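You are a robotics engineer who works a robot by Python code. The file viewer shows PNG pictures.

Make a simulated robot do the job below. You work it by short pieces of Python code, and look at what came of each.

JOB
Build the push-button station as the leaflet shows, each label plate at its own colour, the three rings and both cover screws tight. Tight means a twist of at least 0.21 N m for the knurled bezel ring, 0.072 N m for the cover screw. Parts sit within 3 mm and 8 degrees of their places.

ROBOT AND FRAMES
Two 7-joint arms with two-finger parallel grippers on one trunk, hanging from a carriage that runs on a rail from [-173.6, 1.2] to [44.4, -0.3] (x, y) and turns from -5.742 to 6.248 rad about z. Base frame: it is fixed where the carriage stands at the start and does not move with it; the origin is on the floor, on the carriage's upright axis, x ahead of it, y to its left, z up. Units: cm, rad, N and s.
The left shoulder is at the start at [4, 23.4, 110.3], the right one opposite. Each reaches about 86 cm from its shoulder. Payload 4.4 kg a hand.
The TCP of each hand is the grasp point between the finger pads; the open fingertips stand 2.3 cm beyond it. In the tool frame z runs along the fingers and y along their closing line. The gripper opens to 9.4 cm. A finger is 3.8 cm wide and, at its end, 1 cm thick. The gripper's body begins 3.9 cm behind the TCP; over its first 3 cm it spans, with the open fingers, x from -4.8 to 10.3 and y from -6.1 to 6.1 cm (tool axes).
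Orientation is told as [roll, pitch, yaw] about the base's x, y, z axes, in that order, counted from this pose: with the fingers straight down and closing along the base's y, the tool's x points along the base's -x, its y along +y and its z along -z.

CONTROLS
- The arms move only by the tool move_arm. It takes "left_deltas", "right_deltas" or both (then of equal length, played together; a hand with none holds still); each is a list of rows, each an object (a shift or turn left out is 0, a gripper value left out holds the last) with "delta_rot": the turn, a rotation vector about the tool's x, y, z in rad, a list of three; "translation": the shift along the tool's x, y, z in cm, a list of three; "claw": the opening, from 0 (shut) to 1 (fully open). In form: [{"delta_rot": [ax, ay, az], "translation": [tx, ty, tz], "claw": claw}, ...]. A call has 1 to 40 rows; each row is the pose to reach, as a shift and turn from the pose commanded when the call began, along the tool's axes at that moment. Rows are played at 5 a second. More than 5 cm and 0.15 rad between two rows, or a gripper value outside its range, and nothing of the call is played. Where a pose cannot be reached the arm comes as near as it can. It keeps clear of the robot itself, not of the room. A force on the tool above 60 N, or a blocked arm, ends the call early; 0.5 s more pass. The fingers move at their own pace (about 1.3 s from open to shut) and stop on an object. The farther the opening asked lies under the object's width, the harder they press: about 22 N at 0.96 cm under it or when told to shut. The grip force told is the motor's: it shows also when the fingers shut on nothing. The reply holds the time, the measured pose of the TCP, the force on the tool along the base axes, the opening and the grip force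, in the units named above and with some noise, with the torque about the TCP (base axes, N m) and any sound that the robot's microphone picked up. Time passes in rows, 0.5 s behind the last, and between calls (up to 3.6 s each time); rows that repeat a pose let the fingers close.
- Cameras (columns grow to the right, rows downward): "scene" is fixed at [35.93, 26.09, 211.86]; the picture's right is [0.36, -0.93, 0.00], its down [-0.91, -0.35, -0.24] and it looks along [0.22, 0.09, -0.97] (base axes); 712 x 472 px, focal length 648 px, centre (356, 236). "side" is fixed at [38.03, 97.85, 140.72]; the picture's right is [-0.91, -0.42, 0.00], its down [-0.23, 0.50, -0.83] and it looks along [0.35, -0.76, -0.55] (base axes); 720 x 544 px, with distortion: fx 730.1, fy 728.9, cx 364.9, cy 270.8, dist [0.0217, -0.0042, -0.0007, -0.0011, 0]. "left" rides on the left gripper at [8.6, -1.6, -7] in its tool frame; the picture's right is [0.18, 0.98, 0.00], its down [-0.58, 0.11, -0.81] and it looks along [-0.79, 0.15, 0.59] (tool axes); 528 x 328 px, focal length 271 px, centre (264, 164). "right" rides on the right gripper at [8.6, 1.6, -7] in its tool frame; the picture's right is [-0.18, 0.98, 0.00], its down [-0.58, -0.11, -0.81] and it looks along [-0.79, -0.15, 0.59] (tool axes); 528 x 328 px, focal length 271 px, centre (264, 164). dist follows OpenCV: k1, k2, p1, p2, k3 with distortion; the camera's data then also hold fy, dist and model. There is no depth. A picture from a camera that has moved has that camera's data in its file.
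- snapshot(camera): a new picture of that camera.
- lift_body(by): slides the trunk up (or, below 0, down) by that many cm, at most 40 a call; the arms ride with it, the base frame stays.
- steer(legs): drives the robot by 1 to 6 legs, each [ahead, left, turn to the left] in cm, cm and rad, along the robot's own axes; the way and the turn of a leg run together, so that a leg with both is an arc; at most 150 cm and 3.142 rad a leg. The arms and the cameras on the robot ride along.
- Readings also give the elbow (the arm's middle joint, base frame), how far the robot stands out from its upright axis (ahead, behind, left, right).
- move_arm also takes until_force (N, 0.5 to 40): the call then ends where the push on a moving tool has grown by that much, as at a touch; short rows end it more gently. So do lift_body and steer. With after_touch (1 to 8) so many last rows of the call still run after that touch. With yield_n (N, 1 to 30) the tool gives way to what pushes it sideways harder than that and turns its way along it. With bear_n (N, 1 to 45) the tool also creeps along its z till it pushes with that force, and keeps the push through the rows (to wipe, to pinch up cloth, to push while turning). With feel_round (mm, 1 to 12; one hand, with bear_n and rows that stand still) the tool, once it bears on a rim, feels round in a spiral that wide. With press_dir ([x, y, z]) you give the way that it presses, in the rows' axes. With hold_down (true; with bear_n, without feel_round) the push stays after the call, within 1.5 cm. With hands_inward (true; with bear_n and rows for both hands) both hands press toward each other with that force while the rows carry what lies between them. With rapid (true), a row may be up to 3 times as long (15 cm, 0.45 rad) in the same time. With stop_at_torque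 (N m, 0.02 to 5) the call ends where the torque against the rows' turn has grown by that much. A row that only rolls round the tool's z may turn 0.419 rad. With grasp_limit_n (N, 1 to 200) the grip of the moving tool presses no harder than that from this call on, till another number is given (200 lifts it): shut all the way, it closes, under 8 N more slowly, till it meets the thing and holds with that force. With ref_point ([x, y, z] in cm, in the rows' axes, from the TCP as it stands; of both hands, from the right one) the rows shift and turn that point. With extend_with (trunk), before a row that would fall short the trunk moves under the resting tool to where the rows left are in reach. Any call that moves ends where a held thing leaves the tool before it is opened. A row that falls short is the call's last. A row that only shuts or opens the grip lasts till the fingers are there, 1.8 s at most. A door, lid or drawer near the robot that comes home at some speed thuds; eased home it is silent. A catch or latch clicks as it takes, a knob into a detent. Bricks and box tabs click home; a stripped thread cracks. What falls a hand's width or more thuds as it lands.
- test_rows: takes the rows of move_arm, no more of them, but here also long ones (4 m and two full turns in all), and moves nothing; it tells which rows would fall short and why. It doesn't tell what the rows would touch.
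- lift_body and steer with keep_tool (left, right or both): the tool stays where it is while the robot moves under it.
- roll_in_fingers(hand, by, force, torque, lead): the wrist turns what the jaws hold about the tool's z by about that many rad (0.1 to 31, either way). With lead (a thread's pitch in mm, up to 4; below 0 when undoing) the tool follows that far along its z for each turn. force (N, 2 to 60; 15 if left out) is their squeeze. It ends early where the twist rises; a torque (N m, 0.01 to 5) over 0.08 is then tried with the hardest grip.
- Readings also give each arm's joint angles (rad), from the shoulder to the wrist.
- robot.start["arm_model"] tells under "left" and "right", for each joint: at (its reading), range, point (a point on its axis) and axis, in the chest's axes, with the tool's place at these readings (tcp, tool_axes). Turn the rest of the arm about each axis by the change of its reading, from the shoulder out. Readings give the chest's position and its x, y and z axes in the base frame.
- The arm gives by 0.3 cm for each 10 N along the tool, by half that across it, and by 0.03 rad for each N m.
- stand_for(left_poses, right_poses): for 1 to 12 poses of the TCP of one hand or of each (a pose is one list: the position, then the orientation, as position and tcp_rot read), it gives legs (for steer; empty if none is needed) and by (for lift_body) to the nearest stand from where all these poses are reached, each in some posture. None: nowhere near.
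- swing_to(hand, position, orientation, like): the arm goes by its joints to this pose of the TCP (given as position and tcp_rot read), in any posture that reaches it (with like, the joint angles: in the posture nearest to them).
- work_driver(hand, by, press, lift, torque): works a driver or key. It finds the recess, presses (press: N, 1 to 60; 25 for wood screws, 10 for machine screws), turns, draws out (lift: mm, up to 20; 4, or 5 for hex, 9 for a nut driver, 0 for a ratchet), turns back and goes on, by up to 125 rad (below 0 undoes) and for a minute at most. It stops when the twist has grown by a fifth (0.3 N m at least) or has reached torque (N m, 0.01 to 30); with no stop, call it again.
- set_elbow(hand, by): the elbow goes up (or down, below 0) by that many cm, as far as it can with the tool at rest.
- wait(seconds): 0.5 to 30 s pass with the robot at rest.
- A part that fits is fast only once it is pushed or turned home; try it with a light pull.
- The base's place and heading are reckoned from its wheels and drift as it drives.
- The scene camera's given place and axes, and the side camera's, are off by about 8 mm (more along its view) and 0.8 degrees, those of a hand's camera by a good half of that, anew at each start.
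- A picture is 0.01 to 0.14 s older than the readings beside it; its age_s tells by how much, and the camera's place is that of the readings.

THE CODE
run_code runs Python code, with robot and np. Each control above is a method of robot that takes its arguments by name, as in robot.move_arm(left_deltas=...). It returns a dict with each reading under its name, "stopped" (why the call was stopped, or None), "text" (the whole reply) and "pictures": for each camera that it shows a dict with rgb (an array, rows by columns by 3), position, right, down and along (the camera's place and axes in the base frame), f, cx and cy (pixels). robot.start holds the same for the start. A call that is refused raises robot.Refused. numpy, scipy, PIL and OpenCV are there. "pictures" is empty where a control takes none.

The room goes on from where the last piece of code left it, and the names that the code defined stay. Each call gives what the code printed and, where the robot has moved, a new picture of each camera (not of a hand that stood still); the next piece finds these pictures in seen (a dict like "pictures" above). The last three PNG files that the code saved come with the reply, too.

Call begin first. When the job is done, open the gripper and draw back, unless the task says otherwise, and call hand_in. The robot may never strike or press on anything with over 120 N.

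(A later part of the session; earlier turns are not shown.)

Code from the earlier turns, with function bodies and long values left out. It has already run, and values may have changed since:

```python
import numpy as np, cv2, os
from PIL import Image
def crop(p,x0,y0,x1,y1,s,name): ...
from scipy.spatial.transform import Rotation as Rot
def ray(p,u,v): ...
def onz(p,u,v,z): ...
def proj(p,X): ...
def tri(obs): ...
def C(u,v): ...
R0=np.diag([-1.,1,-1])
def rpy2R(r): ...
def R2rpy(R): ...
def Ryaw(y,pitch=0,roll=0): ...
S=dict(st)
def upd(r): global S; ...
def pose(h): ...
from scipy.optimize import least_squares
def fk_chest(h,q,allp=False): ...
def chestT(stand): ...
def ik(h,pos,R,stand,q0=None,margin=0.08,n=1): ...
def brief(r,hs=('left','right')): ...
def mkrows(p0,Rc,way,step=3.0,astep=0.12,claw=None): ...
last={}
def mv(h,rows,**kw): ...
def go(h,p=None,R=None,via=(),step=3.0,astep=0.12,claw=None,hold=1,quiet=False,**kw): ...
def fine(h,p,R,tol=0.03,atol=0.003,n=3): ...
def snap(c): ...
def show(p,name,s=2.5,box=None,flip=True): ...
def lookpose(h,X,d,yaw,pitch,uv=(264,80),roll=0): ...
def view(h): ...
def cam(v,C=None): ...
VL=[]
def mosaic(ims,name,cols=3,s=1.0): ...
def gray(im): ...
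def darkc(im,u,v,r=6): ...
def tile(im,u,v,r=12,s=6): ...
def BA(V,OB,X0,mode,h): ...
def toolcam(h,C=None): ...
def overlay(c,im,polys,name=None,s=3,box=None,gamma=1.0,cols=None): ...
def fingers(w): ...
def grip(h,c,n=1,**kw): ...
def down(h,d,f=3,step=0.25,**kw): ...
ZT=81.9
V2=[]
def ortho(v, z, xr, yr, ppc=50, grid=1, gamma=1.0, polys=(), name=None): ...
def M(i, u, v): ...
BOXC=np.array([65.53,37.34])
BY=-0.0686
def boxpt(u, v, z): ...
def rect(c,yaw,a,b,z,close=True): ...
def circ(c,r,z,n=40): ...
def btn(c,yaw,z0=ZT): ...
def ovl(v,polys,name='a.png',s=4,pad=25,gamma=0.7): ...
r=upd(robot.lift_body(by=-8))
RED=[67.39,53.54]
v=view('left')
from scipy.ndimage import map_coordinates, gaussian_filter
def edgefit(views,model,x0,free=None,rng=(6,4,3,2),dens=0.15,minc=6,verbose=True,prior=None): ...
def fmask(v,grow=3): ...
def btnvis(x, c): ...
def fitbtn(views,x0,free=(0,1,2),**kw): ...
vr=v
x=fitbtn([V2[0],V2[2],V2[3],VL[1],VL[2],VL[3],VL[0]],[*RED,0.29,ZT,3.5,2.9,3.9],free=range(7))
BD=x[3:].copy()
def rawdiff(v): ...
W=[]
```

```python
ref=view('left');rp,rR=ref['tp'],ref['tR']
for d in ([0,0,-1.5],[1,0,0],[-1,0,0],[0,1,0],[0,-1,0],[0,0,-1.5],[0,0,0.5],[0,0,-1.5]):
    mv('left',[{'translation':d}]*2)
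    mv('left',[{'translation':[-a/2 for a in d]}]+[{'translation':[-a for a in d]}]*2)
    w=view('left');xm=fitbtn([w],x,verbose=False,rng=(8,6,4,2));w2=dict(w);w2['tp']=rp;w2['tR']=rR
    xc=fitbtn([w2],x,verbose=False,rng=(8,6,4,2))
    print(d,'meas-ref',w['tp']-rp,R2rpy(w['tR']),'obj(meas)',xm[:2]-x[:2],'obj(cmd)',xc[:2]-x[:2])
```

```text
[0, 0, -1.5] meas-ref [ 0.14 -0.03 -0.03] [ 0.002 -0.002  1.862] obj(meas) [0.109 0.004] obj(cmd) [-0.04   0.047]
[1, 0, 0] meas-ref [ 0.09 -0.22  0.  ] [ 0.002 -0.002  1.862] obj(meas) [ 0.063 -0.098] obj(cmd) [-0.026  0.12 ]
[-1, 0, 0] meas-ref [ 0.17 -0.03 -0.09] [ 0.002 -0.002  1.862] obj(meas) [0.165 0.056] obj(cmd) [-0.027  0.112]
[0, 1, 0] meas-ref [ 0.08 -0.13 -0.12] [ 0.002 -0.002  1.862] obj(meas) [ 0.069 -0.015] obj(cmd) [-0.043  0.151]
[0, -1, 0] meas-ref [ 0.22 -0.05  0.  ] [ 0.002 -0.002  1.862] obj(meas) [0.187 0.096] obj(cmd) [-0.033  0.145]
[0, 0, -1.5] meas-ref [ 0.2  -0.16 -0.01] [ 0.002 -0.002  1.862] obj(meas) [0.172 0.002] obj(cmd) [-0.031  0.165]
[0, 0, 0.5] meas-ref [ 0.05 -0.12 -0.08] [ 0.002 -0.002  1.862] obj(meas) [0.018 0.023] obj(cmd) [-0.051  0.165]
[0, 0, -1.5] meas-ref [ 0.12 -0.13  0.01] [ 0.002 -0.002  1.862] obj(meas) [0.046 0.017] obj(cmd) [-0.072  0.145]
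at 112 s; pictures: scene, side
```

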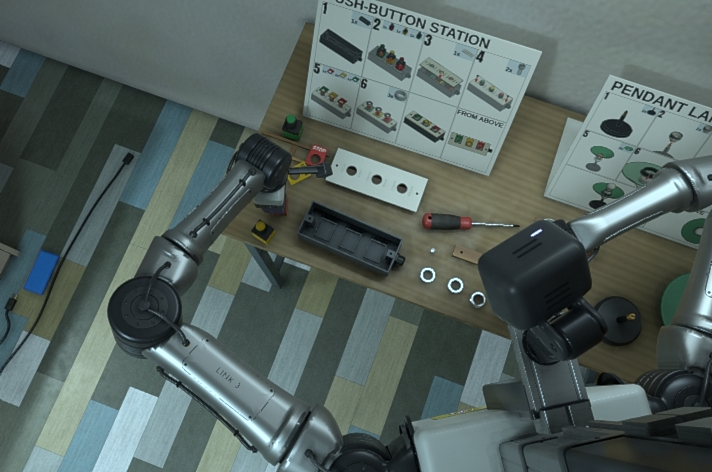

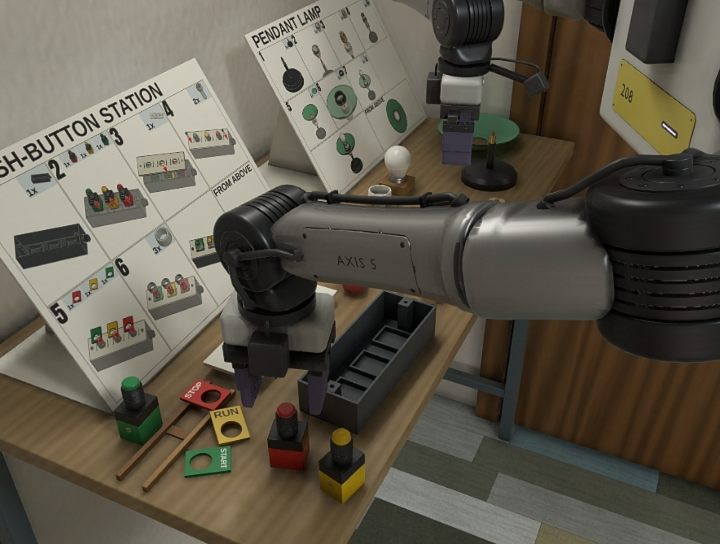

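```python
def meas(h): return np.array(S[h+'_position'],float),rpy2R(S[h+'_tcp_rot'])
E={}
SP,SR=0.065,0.0028
def reset(h):
    p,R=meas(h);E[h]={'p':p,'R':R,'P':np.diag([SP**2]*3+[SR**2]*3)}
def skew(a): return np.array([[0,-a[2],a[1]],[a[2],0,-a[0]],[-a[1],a[0],0]])
def kf(h,row,fuse=True):
    e=E[h];t=np.array(row.get('translation',[0,0,0]),float);dr=np.array(row.get('delta_rot',[0,0,0]),float)
    d=e['R']@t;e['p']=e['p']+d;e['R']=e['R']@Rot.from_rotvec(dr).as_matrix()
    F=np.eye(6);F[:3,3:]=-skew(d);L=np.linalg.norm(t);A=np.linalg.norm(dr)
    e['P']=F@e['P']@F.T+np.diag([(0.008+0.001*L+0.015*A)**2]*3+[(0.0001+0.00003*L+0.0006*A)**2]*3)
    p,R=meas(h);inn=np.r_[p-e['p'],Rot.from_matrix(R@e['R'].T).as_rotvec()]
    e['inn']=inn
    if not fuse: return
    if np.linalg.norm(inn[:3])>0.45 or np.linalg.norm(inn[3:])>0.025:
        print('  [filter reset %s, innovation'%h,inn,']');reset(h);return
    idx=([0,1,2] if L>0.2 else [])+([3,4,5] if A>0.02 else [])
    if not idx: return
    H=np.eye(6)[idx];Rm=np.diag([SP**2]*3+[SR**2]*3)[np.ix_(idx,idx)]
    K=e['P']@H.T@np.linalg.inv(H@e['P']@H.T+Rm);dx=K@inn[idx]
    e['p']=e['p']+dx[:3];e['R']=Rot.from_rotvec(dx[3:]).as_matrix()@e['R'];e['P']=(np.eye(6)-K@H)@e['P']
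def pose(h): return E[h]['p'].copy(),E[h]['R'].copy()
def mv(h,rows,fuse=True,**kw):
    r=upd(robot.move_arm(**{h+'_deltas':rows},**kw)); last.update(r['pictures'])
    if r['stopped'] or 'bear_n' in kw or 'yield_n' in kw:
        old=E[h];lr=rows[-1];reset(h)
        if np.linalg.norm(lr.get('delta_rot',[0,0,0]))<0.02 and 'yield_n' not in kw:
            E[h]['R']=old['R']@Rot.from_rotvec(lr.get('delta_rot',[0,0,0])).as_matrix();E[h]['P'][3:,3:]=old['P'][3:,3:]
            d=old['R']@np.array(lr.get('translation',[0,0,0]),float)
            if np.linalg.norm(d)>0 and 'bear_n' not in kw and 'after_touch' not in kw:
                u=d/np.linalg.norm(d);E[h]['p']=old['p']+u*((E[h]['p']-old['p'])@u);E[h]['P'][:3,:3]=old['P'][:3,:3]+SP**2*np.outer(u,u)
    else: kf(h,rows[-1],fuse and np.linalg.norm(r[h+'_wrist_force'])<3)
    return r
def brief(r,hs=('left','right')):
    out=f"t={r.get('t')} stopped={(r.get('stopped') or 'no')[:70]}"
    for h in hs:
        out+=f"\n {h}: p={r[h+'_position']} est={E[h]['p'].round(2)} rot={r[h+'_tcp_rot']} F={r[h+'_wrist_force']} mean={r.get(h+'_mean force')} T={r[h+'_ft_torque']} w={r[h+'_gripper_width']} g={r[h+'_grasp_force']}"
    ex=[l for l in r['text'].split('\n') if not l.startswith(('t:','left_','right_','trunk','robot x','stands','chest','left joints','right joints'))]
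    if ex: out+="\n  * "+" | ".join(ex)
    print(out)
def view(h,wait=True):
    if wait: upd(robot.wait(seconds=0.5))
    p=snap(h);p0,R=pose(h)
    return {'h':h,'rgb':p['rgb'],'tp':p0,'tR':R,'mp':meas(h),'raw':{k:v for k,v in p.items() if k!='rgb'},'w':S[h+'_gripper_width']}
reset('left');reset('right')
W=[]
for d,y,pt in (([0,0,1],1.75,0.05),([0,0,2],1.95,0.1),([0.5,0,1],1.8,0),([0,0,1],1.9,0),([0,0,-0.5],1.87,0)):
    go('left',np.array([*RED,93])+d,Ryaw(y,pt),quiet=True)
    w=view('left');W.append(w);xx=fitbtn([w],x,verbose=False,rng=(8,6,4,2));print(xx[:3],E['left']['inn'])
xr=fitbtn(W[2:],x,rng=(6,4,2))
ovl(W[-1],btn(xr[:2],xr[2]),s=6);
```

```text
[67.538 53.473  0.302] [ 0.13   0.03  -0.04  -0.001 -0.003 -0.002]
[67.572 53.466  0.334] [ 0.03  -0.13   0.08   0.003  0.002 -0.001]
[67.528 53.593  0.305] [-0.04   0.05  -0.04  -0.     0.002 -0.005]
[67.523 53.625  0.315] [ 0.03  -0.17   0.12   0.    -0.001 -0.002]
[67.569 53.509  0.323] [-0.04  -0.06   0.06  -0.001 -0.     0.003]
fit [67.537 53.582  0.313 81.934  3.59   2.958  3.904] n 348 med 0.22 inl 0.79
at 118 s; pictures: scene, left, side, a.png
```

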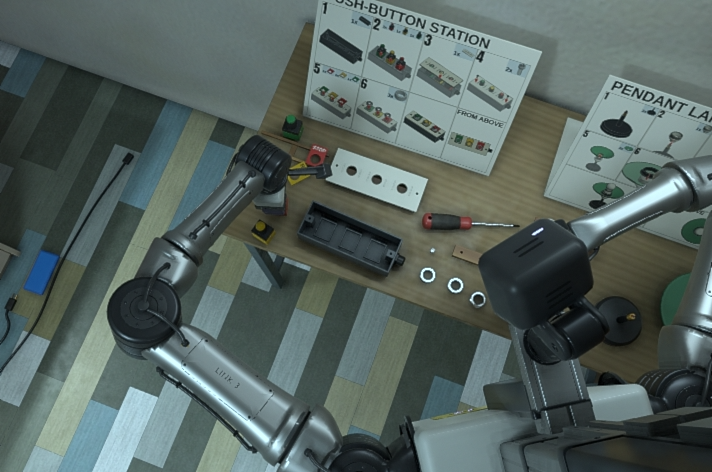

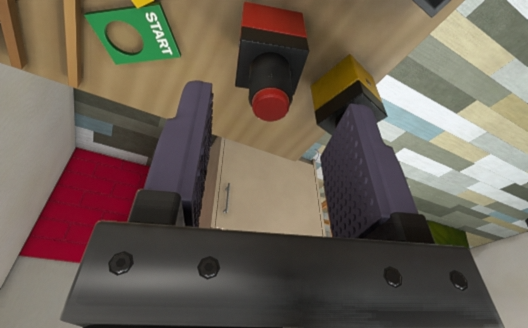

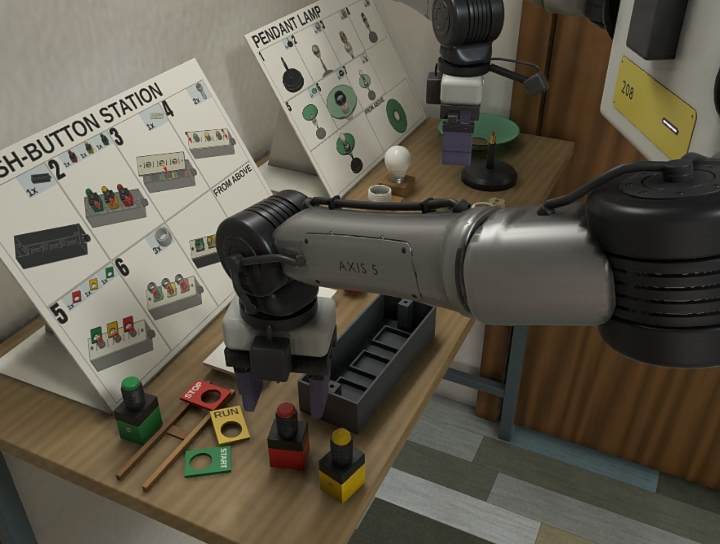

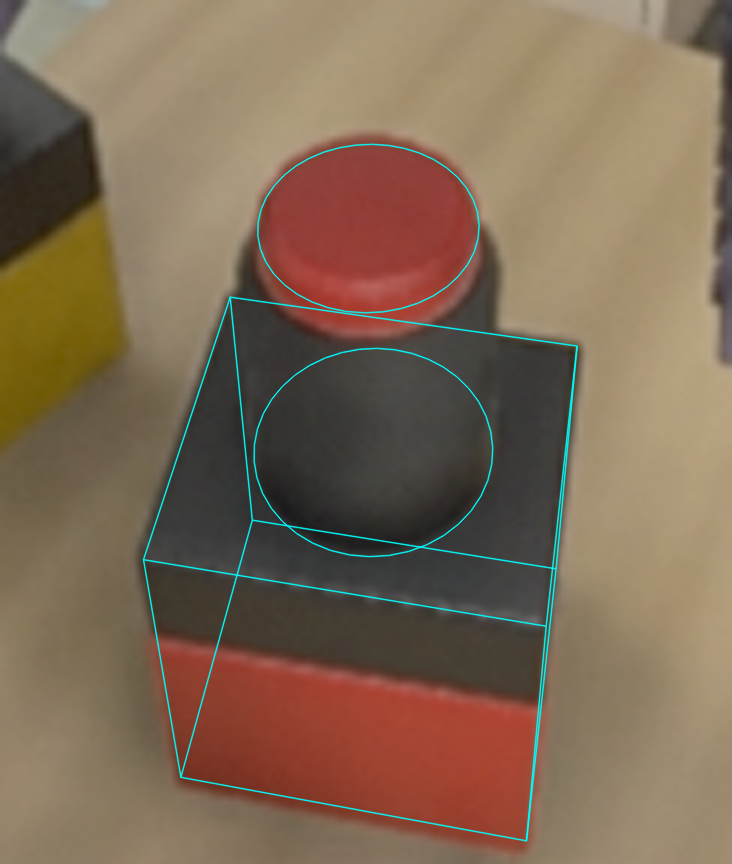

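```python
WO=9.42
def pick(h,c,yaw,z,w,zup,f=15,hover=None):
    R=Ryaw(yaw)
    if hover: go(h,[c[0],c[1],hover],R,claw=w/WO,quiet=True)
    r=go(h,[c[0],c[1],z],R,claw=w/WO,step=0.5,until_force=4)
    if r['stopped']: return False
    grip(h,0,grasp_limit_n=f)
    if zup: go(h,[c[0],c[1],zup],R,step=1.5)
    return True
pick('left',[67.54,53.56],0.313+np.pi/2,87.0,5.0,94,hover=92)
v=view('left');show(v,'a.png')
```

```text
t=121.0 stopped=no
 left: p=[67.49, 53.59, 86.87] est=[67.53 53.57 86.98] rot=[0.001, 0.001, 1.881] F=[-0.2, -0.4, 0.4] mean=None T=[0.0, 0.02, 0.0] w=4.94 g=0.0
t=122.6 stopped=no
 left: p=[67.5, 53.6, 86.87] est=[67.53 53.57 86.98] rot=[0.001, 0.001, 1.881] F=[-0.1, 0.8, 0.7] mean=[0.06, 0.0, 0.25] T=[-0.01, -0.02, 0.0] w=3.57 g=13.0
t=124.0 stopped=no
 left: p=[67.49, 53.64, 94.02] est=[67.53 53.58 94.  ] rot=[0.001, 0.001, 1.881] F=[0.2, -0.4, -0.5] mean=None T=[0.02, -0.05, 0.01] w=3.57 g=12.9
at 124 s; pictures: scene, left, side, a.png
```

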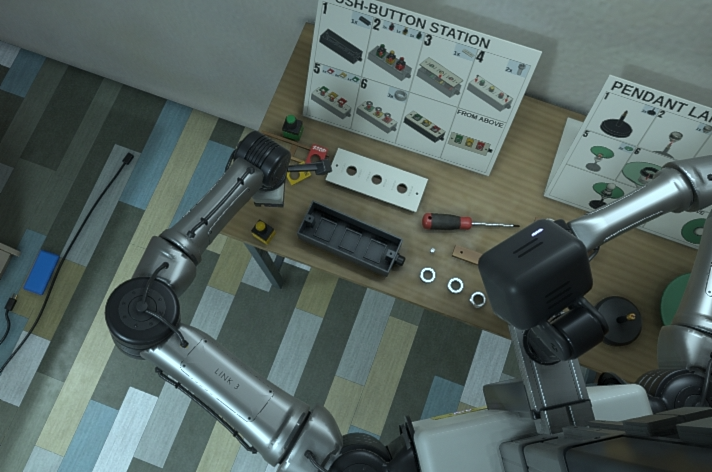

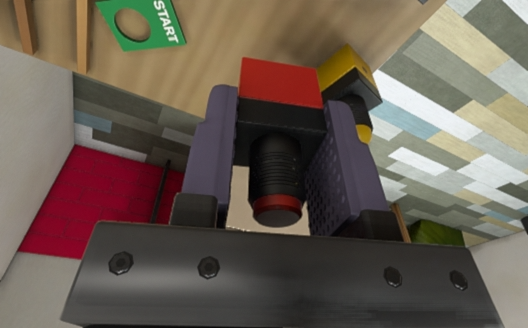

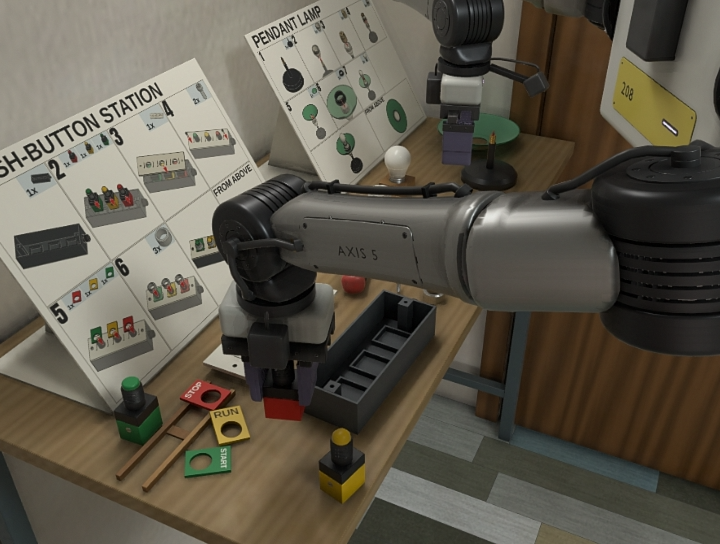

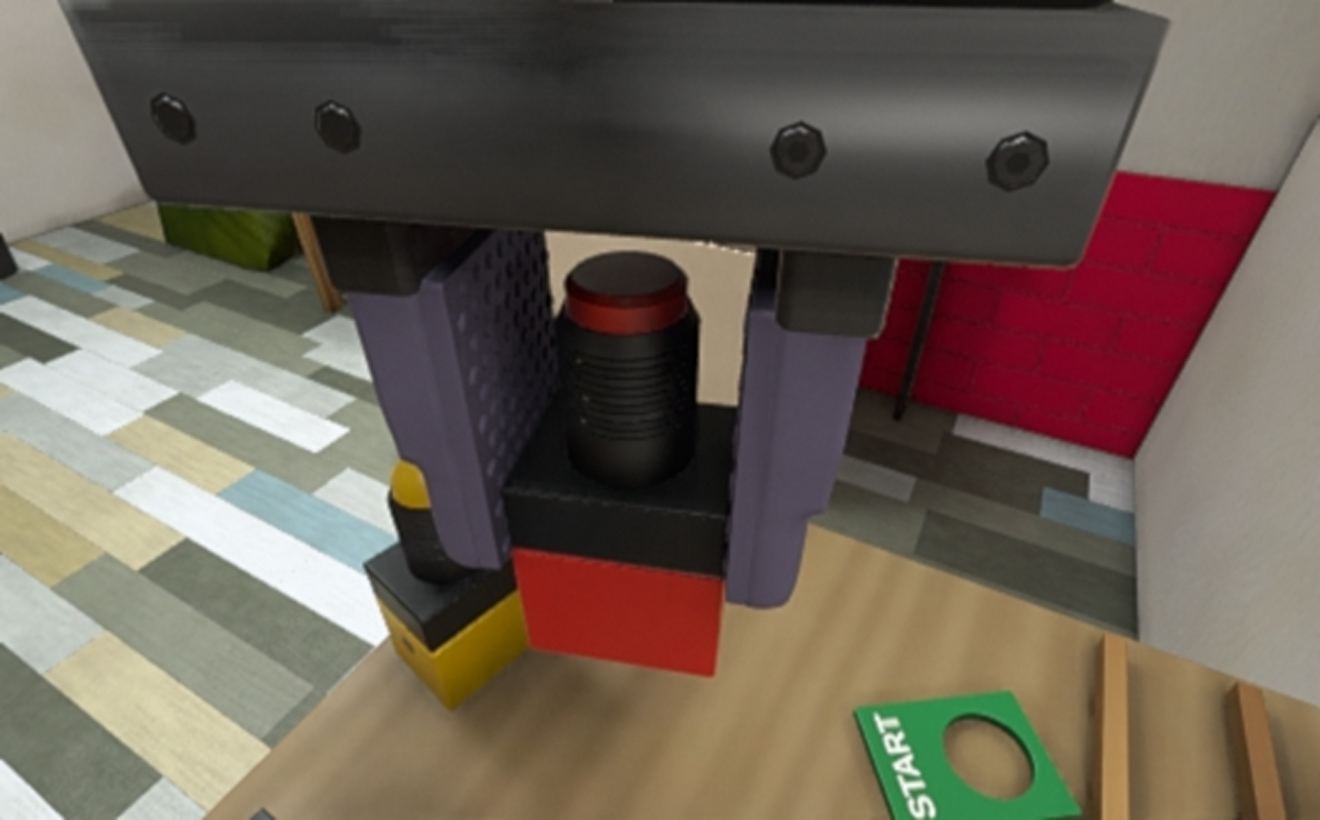

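```python
def inhand(v):
    w=dict(v);w['tp']=np.zeros(3);w['tR']=R0.copy();return w   # as if TCP at origin, yaw 0
def fitheld(v,x0):
    w=fmask(inhand(v),2)
    def model(x,k):
        Rb=Rot.from_euler('xyz',[0,x[3],0]).as_matrix();c=np.array([x[0],x[1],x[2]])
        f=lambda a,b,z:c+Rb@np.array([a,b,z])
        return [[f(-1.5,-1.8,-3.9),f(-1.5,1.8,-3.9)],[f(-1.5,-1.8,-3.9),f(-1.5,-1.8,-1.3)],[f(-1.5,1.8,-3.9),f(-1.5,1.8,-1.3)],[f(1.5,-1.8,0),f(1.5,1.8,0)],[f(-1.5,-1.8,-1.15),f(-1.5,1.8,-1.15)]]
    x=edgefit([w],model,x0,free=[0,1],rng=(4,3,2),dens=0.1);return x,ovl(w,model(x,0),None,s=5)
xh,t1=fitheld(v,[0,0,-1.17,0])
def boxmodel(x,pockets=(-1,0,1),rim=True):
    # x: cx,cy,yaw,ztop,W,L,zp,pa,pb,pitch
    ca,sa=np.cos(x[2]),np.sin(x[2]);out=[]
    if rim: out.append(rect(x[:2],x[2],x[4],x[5],x[3]))
    for k in pockets:
        c=[x[0]-sa*k*x[9],x[1]+ca*k*x[9]];out.append(rect(c,x[2],x[7],x[8],x[6]))
    return out
xb0=np.array([*BOXC,BY,86.4,7.2,19.8,82.65,4.25,3.6,5.7])
xb=edgefit([fmask(w) for w in (V2[0],V2[1],VL[1],VL[2],VL[3],VL[6],VL[8],VL[9])],lambda x,k:boxmodel(x),xb0,rng=(3,2,2),dens=0.25)
t2=ovl(V2[0],boxmodel(xb),None,s=3,gamma=0.6)
PY=BY+np.pi/2
pk=boxpt(0,-5.7,0)
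go('left',[pk[0],pk[1],94],Ryaw(PY),quiet=True)
v1=view('left')
mosaic([t1,t2],'a.png',cols=2)
ovl(v1,boxmodel(xb),'b.png',s=3,gamma=0.6);
```

```text
fit [-0.022 -0.019 -1.17   0.   ] n 137 med 0.38 inl 0.85
fit [65.524 37.332 -0.066 86.354  7.056 19.47  82.677  4.268  3.38   5.588] n 1946 med 0.4 inl 0.69
at 127 s; pictures: scene, left, side, b.png
```

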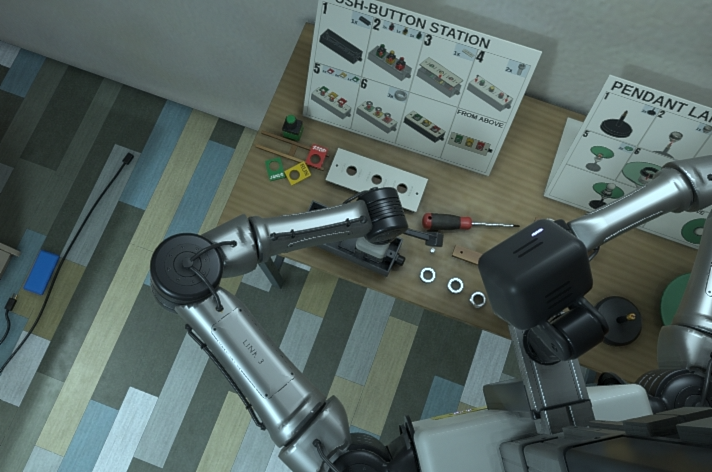

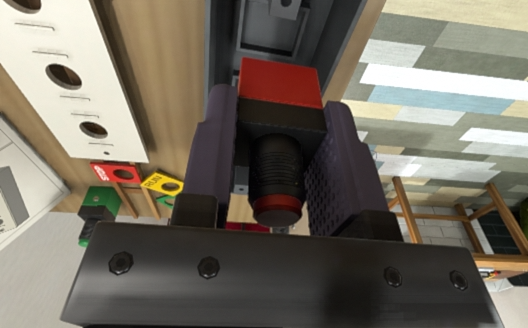

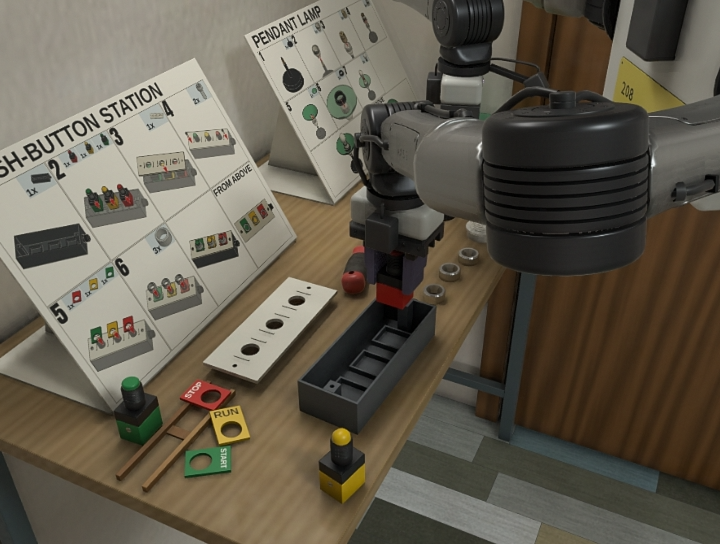

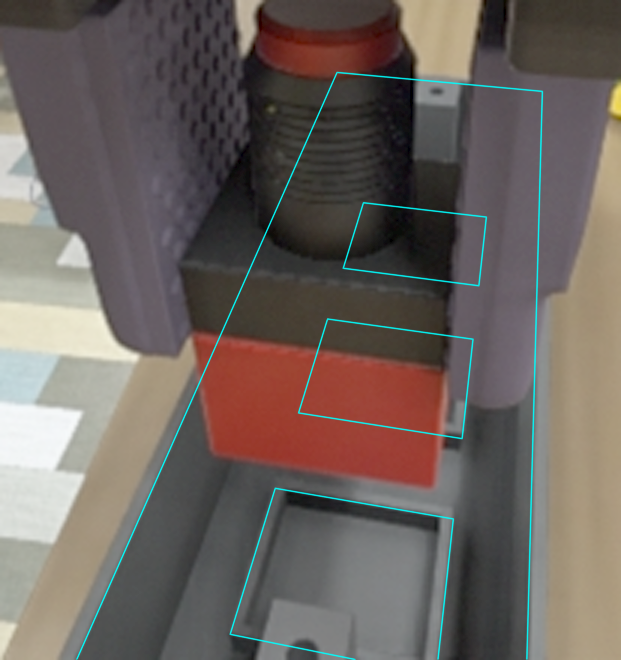

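```python
def covmodel(x,holes=True):
    # cx,cy,yaw,z,W,L,pitch,r,spitch,rs
    ca,sa=np.cos(x[2]),np.sin(x[2]);out=[rect(x[:2],x[2],x[4],x[5],x[3])]
    for k in(-1,0,1): out.append(circ([x[0]-sa*k*x[6],x[1]+ca*k*x[6]],x[7],x[3],24))
    for k in(-1,1): out.append(circ([x[0]-sa*k*x[8],x[1]+ca*k*x[8]],x[9],x[3],10))
    return out
xc0=np.array([79.56,36.52,0.0,83.72,7.3,20.2,5.65,1.12,8.9,0.22])
xc=edgefit([fmask(w) for w in (VL[0],VL[1],VL[2],VL[3],VL[4],VL[5],VL[6],VL[7],VL[8],VL[9])],lambda x,k:covmodel(x),xc0,rng=(4,3,2,2),dens=0.3)
t1=ovl(VL[6],covmodel(xc),None,s=5,pad=10);t2=ovl(V2[0],boxmodel([*xb[:4],7.3,20.0,82.68,4.27,3.65,5.63]),None,s=3.5,gamma=0.6,pad=10)
mosaic([t1,t2],'c1.png',cols=1)
```

```text
fit [79.608 36.525 -0.004 83.67   7.725 20.103  5.62   1.104  8.932  0.242] n 1802 med 0.24 inl 0.87
at 127 s; pictures: c1.png
```

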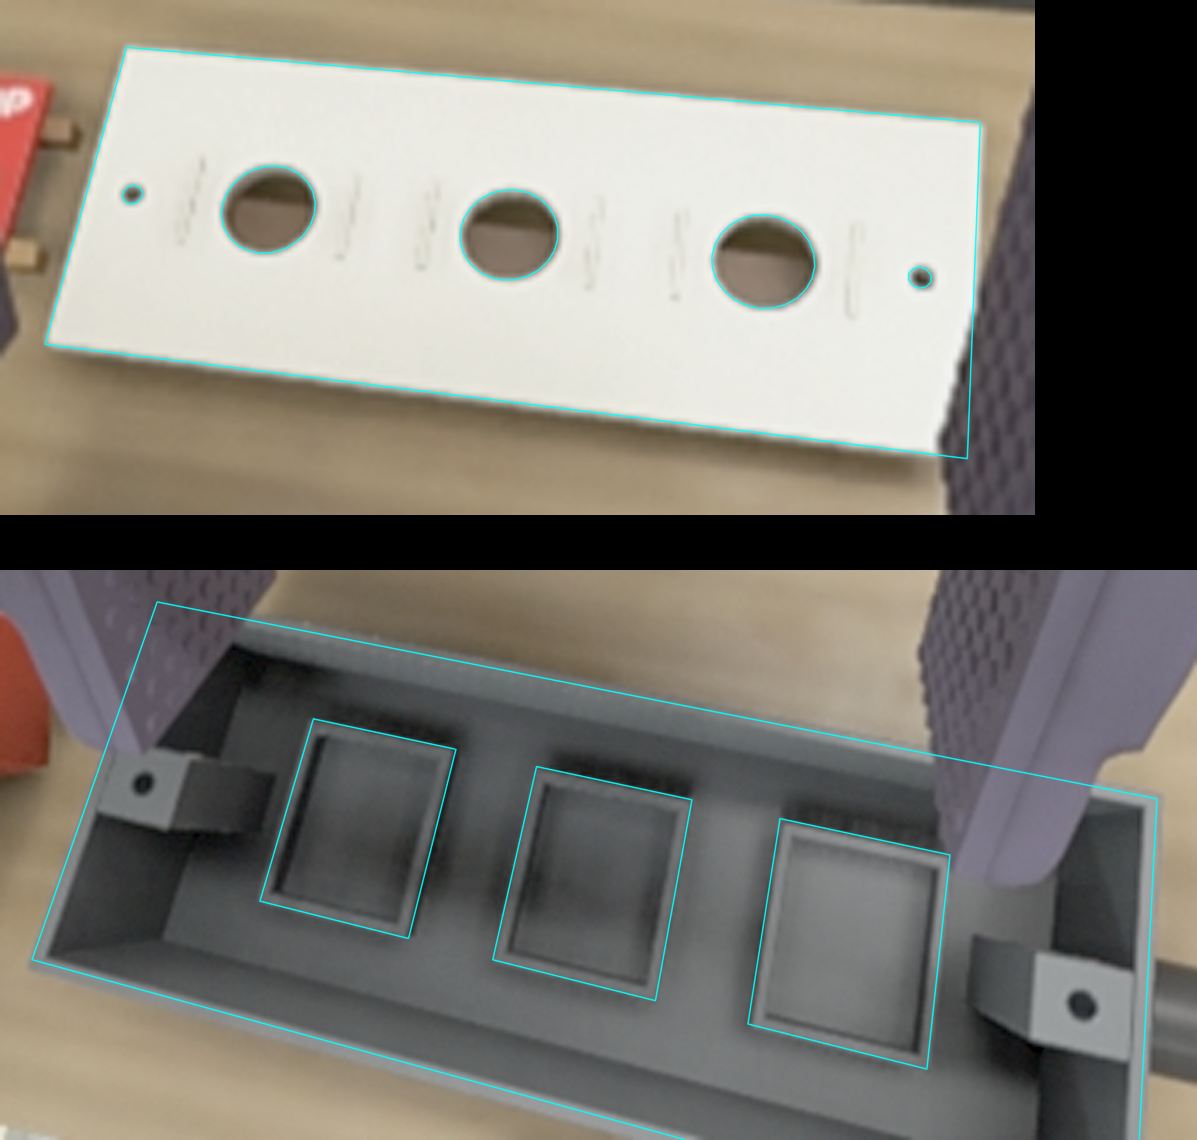

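```python
_n=[0]
def nm():
    _n[0]+=1;return 'p%03d.png'%_n[0]
ZB=86.38
def hole(v,X,r=None):
    c=cam(v);uv=proj(c,X);d=np.linalg.norm(np.array(X)-c['position'])
    r=r or int(np.clip(0.5*271/d,4,11))
    u,w=darkc(v['rgb'],*uv,r);return onz(c,u,w,X[2]),(u,w)
W=[]
for d,dy,pt in (([0,0,0],0,0),([0,-1.5,-0.5],0.1,0.0),([0,-2,0],0,0.15),([0,-1,-0.5],-0.1,0.0),([0,0,-1],0,0)):
    go('left',np.array([pk[0],pk[1],94])+d,Ryaw(PY+dy,pt),quiet=True)
    w=view('left');W.append(w);X,uv=hole(w,boxpt(0,-8.9,ZB));print(X,uv)
mosaic([ovl(w,[circ(boxpt(0,-8.9,0),0.22,ZB),rect(boxpt(0,-5.6,0),BY,4.27,3.65,82.68)],None,s=4,pad=8,gamma=0.6) for w in W],nm(),cols=5)
print(boxpt(0,-8.9,ZB))
```

```text
[64.922 28.526 86.38 ] (np.float64(285.54708656625587), np.float64(2.5559612556417663))
[64.938 28.426 86.38 ] (np.float64(284.0158190066858), np.float64(36.5274494587711))
[64.918 28.359 86.38 ] (np.float64(274.8617565506724), np.float64(57.41936087619575))
[64.944 28.438 86.38 ] (np.float64(278.5715554448871), np.float64(26.014068725099598))
[65.024 28.401 86.38 ] (np.float64(284.5993754432238), np.float64(9.022593527999302))
[64.92  28.461 86.38 ]
at 133 s; pictures: scene, left, side, p001.png
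```

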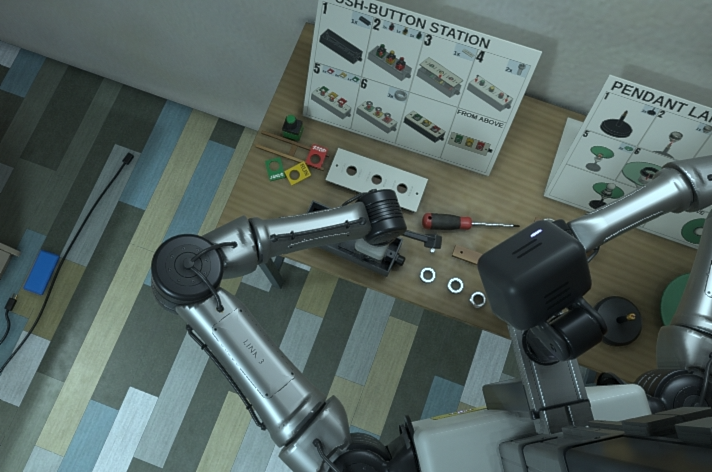

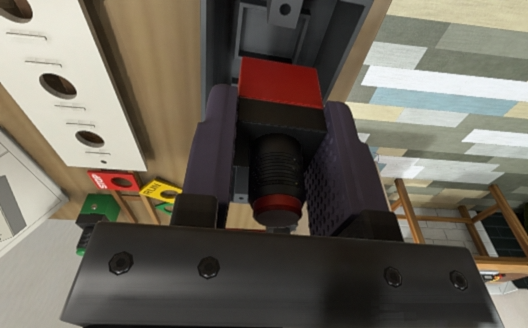

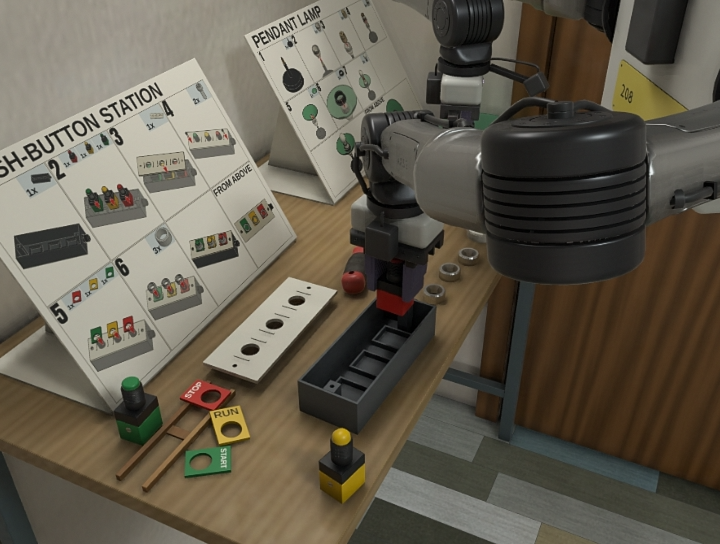

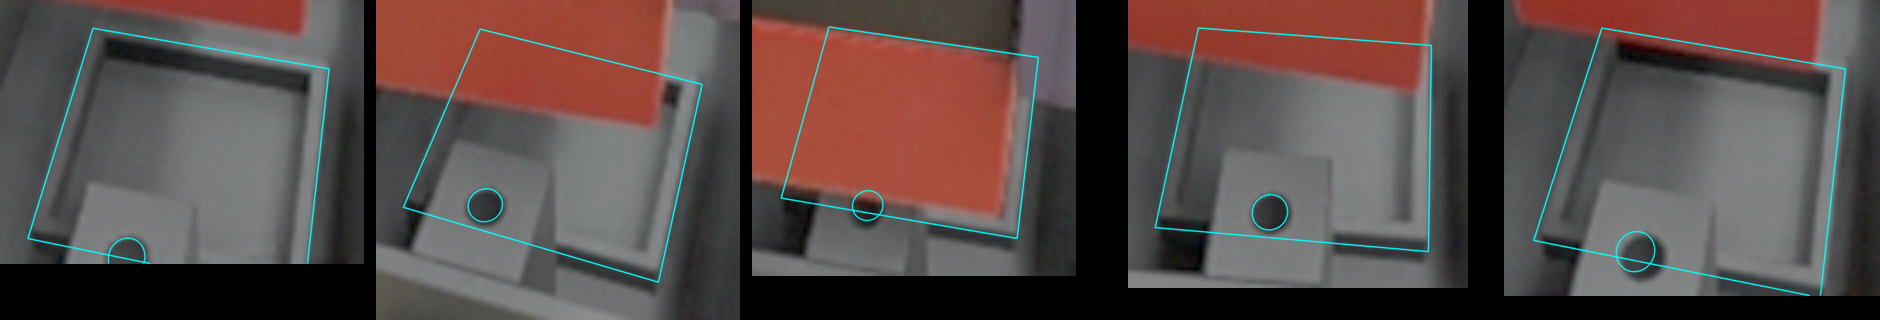

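```python
pk=boxpt(0,-5.6,0)+[0.04,-0.03,0]
go('left',[pk[0],pk[1],88.6],Ryaw(PY),step=0.6,until_force=4)
v=view('left');ovl(v,[rect(boxpt(0,-5.6,0),BY,4.27,3.65,82.68),rect(boxpt(0,0,0),BY,7.6,20,ZB)],nm(),s=3,gamma=0.6)
r=down('left',1.8,f=3,step=0.08)
v=view('left');show(v,nm())
```

```text
t=135.6 stopped=no
 left: p=[65.21, 31.68, 88.53] est=[65.19 31.72 88.59] rot=[-0.002, -0.001, 1.499] F=[-0.3, -1.0, -0.1] mean=None T=[0.03, -0.01, -0.01] w=3.57 g=12.5
t=140.3 stopped=stopped in row 18 (left hand): the force on the tool changed by as muc
 left: p=[65.04, 31.66, 87.38] est=[65.19 31.72 87.38] rot=[0.0, -0.001, 1.499] F=[0.2, 0.0, -0.2] mean=None T=[0.02, -0.01, -0.02] w=3.57 g=13.1
  * stopped in row 18 (left hand): the force on the tool changed by as much as was asked; the commanded pose now lies on the row's line, as far along as the tool got
at 141 s; pictures: scene, left, side, p002.png, p003.png
```

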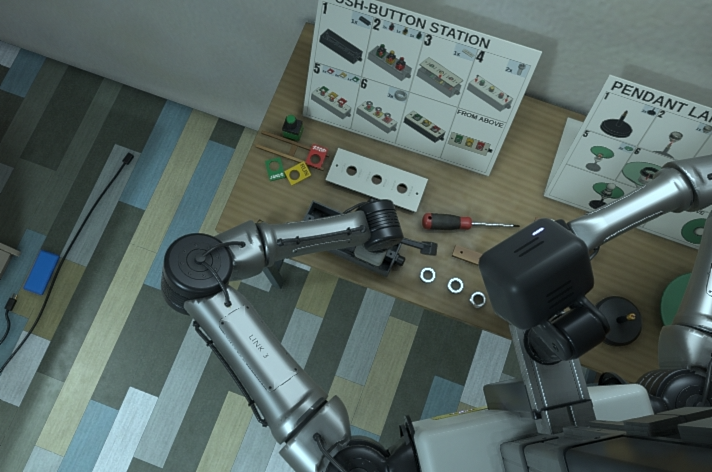

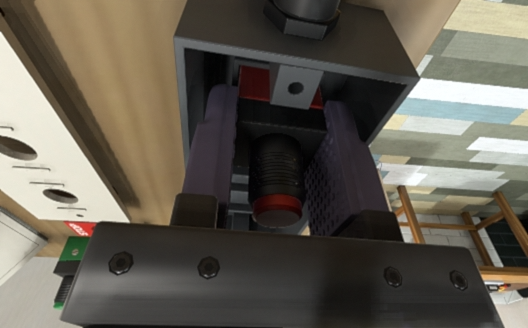

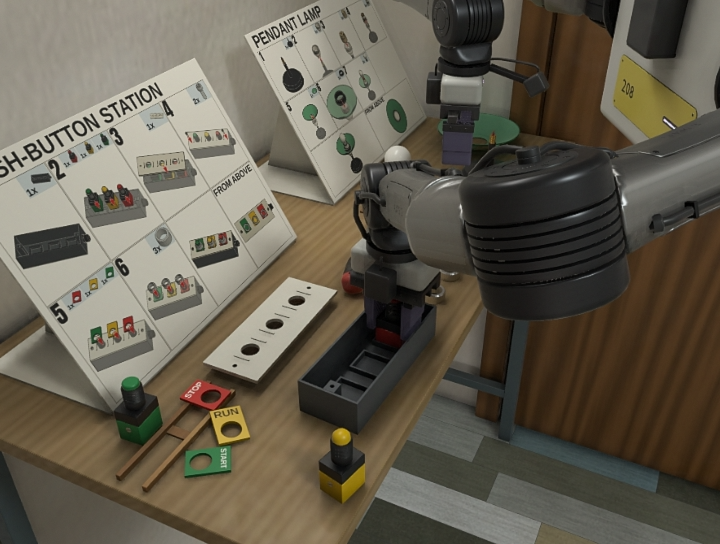

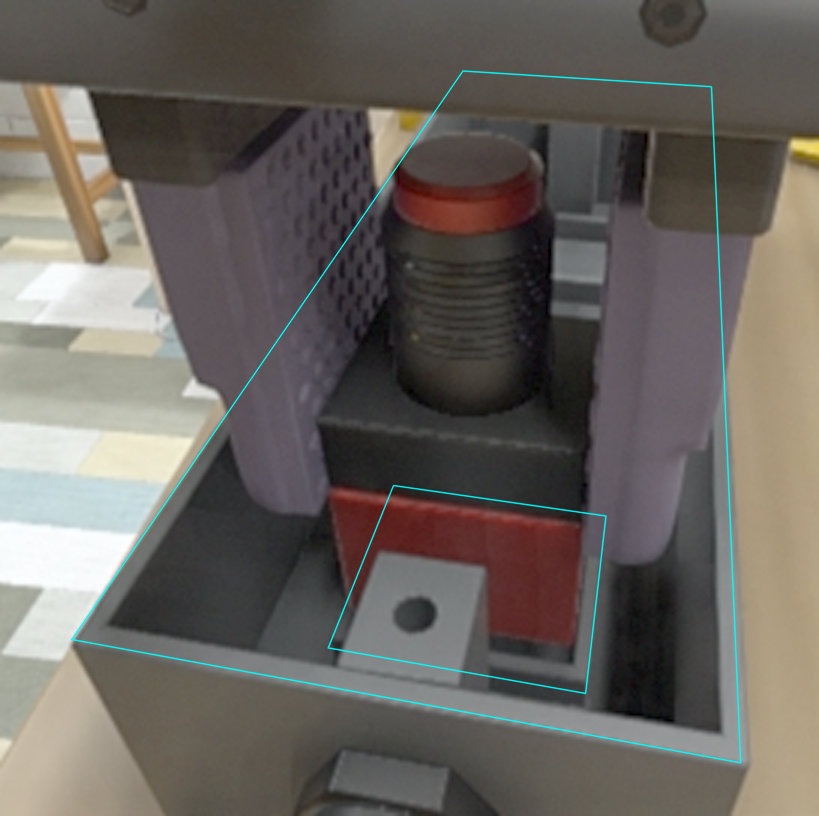

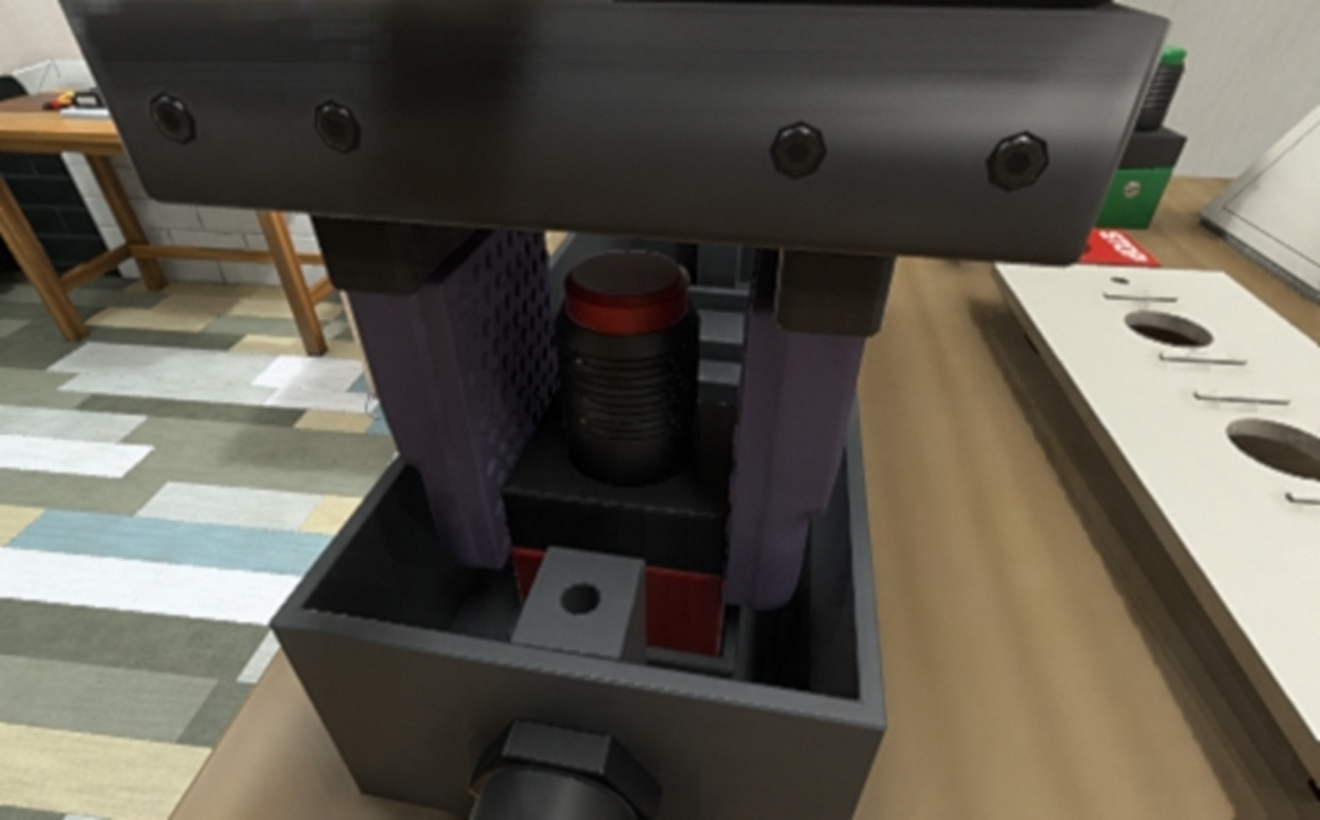

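```python
for i in range(5):
    r=mv('left',[{'translation':[0,0,0.08]}]*4,fuse=False);brief(r,('left',))
    if r['left_wrist_force'][2]>11: break
```

```text
t=141.6 stopped=no
 left: p=[65.05, 31.66, 87.37] est=[65.19 31.72 87.3 ] rot=[0.0, -0.001, 1.499] F=[-0.2, -0.3, 3.0] mean=[-0.29, -0.37, 2.63] T=[0.0, 0.08, -0.05] w=3.57 g=12.7
t=142.5 stopped=no
 left: p=[65.05, 31.66, 87.37] est=[65.19 31.72 87.22] rot=[0.0, -0.001, 1.499] F=[0.3, -0.5, 2.5] mean=[-0.48, -0.08, 2.54] T=[0.0, 0.05, 0.01] w=3.57 g=13.0
t=143.4 stopped=no
 left: p=[65.06, 31.67, 87.37] est=[65.19 31.72 87.14] rot=[0.0, -0.001, 1.499] F=[-1.2, -1.5, 5.1] mean=[-0.98, -0.19, 5.32] T=[0.01, 0.08, 0.02] w=3.57 g=12.7
t=144.3 stopped=no
 left: p=[65.07, 31.67, 87.37] est=[65.19 31.72 87.06] rot=[0.0, -0.001, 1.499] F=[-1.3, -0.4, 5.0] mean=[-0.64, -0.19, 4.89] T=[0.02, 0.06, 0.01] w=3.57 g=12.7
t=145.2 stopped=no
 left: p=[65.09, 31.65, 87.37] est=[65.19 31.72 86.98] rot=[0.002, -0.003, 1.499] F=[-2.7, 0.8, 8.7] mean=[-1.76, 0.94, 7.34] T=[0.02, 0.08, -0.01] w=3.57 g=13.3
at 145 s; pictures: scene, side
```

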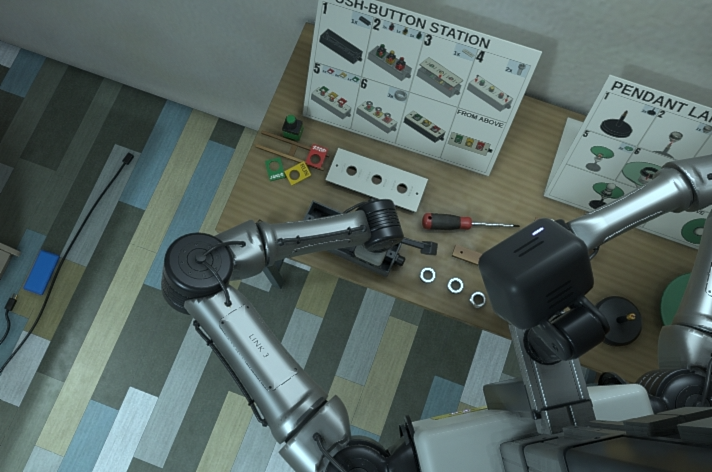

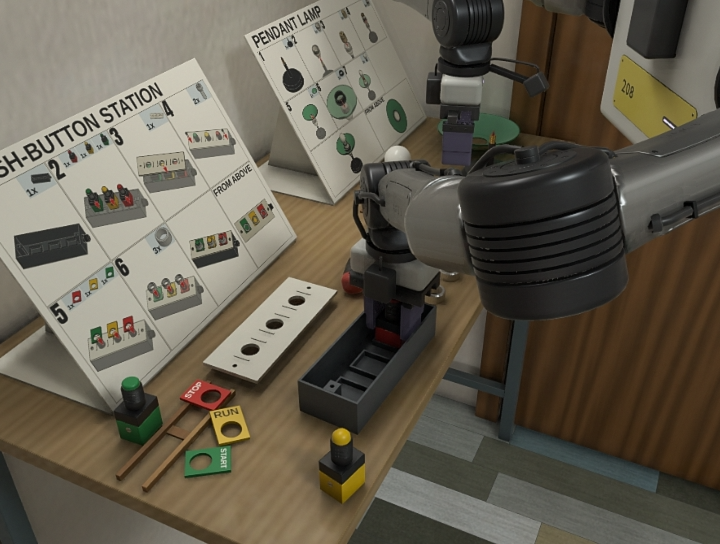

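```python
def release(h,w,zup,back=0.0):
    if back: mv(h,[{'translation':[0,0,-back]}]*2,fuse=False)
    r=mv(h,[{'claw':w/WO}]*2);brief(r,(h,))
    p,R=pose(h);go(h,[p[0],p[1],zup],R,step=1.5,via=[(p+[0,0,1.0],R)],quiet=True)
release('left',4.4,94.5,back=0.35)
v=view('left');t1=ovl(v,btn(boxpt(0,-5.6,0),BY,ZT+0.3)+[rect(boxpt(0,-5.6,0),BY,4.27,3.65,82.68)],None,s=5,gamma=0.6)
YEL=[60.78,54.35];yy=1.37
go('left',[*YEL,94.5],Ryaw(yy-np.pi/2),claw=5.6/WO,quiet=True)
W=[]
for d,dy,pt in (([0,0,1],0.1,0.05),([-0.5,0,0],-0.1,0.1),([0,0,0],0.05,0),([0,0,-0.5],0,0)):
    go('left',np.array([*YEL,93])+d,Ryaw(yy-np.pi/2+dy,pt),quiet=True)
    w=view('left');W.append(w);xx=fitbtn([w],[*YEL,yy,*BD],verbose=False,rng=(8,6,4,2));print(xx[:3])
xy=fitbtn(W[1:],[*YEL,yy,*BD],rng=(6,4,2))
t2=ovl(W[-1],btn(xy[:2],xy[2]),None,s=5);mosaic([t1,t2],nm(),cols=2)
```

```text
t=146.9 stopped=no
 left: p=[65.09, 31.65, 87.38] est=[65.19 31.72 87.33] rot=[-0.002, 0.0, 1.505] F=[0.4, 0.3, -0.6] mean=[0.02, -0.07, 0.09] T=[0.03, -0.01, 0.03] w=4.37 g=0.1
[60.839 54.389  1.35 ]
[60.854 54.437  1.332]
[60.814 54.399  1.362]
[60.807 54.43   1.355]
fit [60.835 54.425  1.346 81.934  3.59   2.958  3.904] n 362 med 0.49 inl 0.66
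at 158 s; pictures: scene, left, side, p004.png
```

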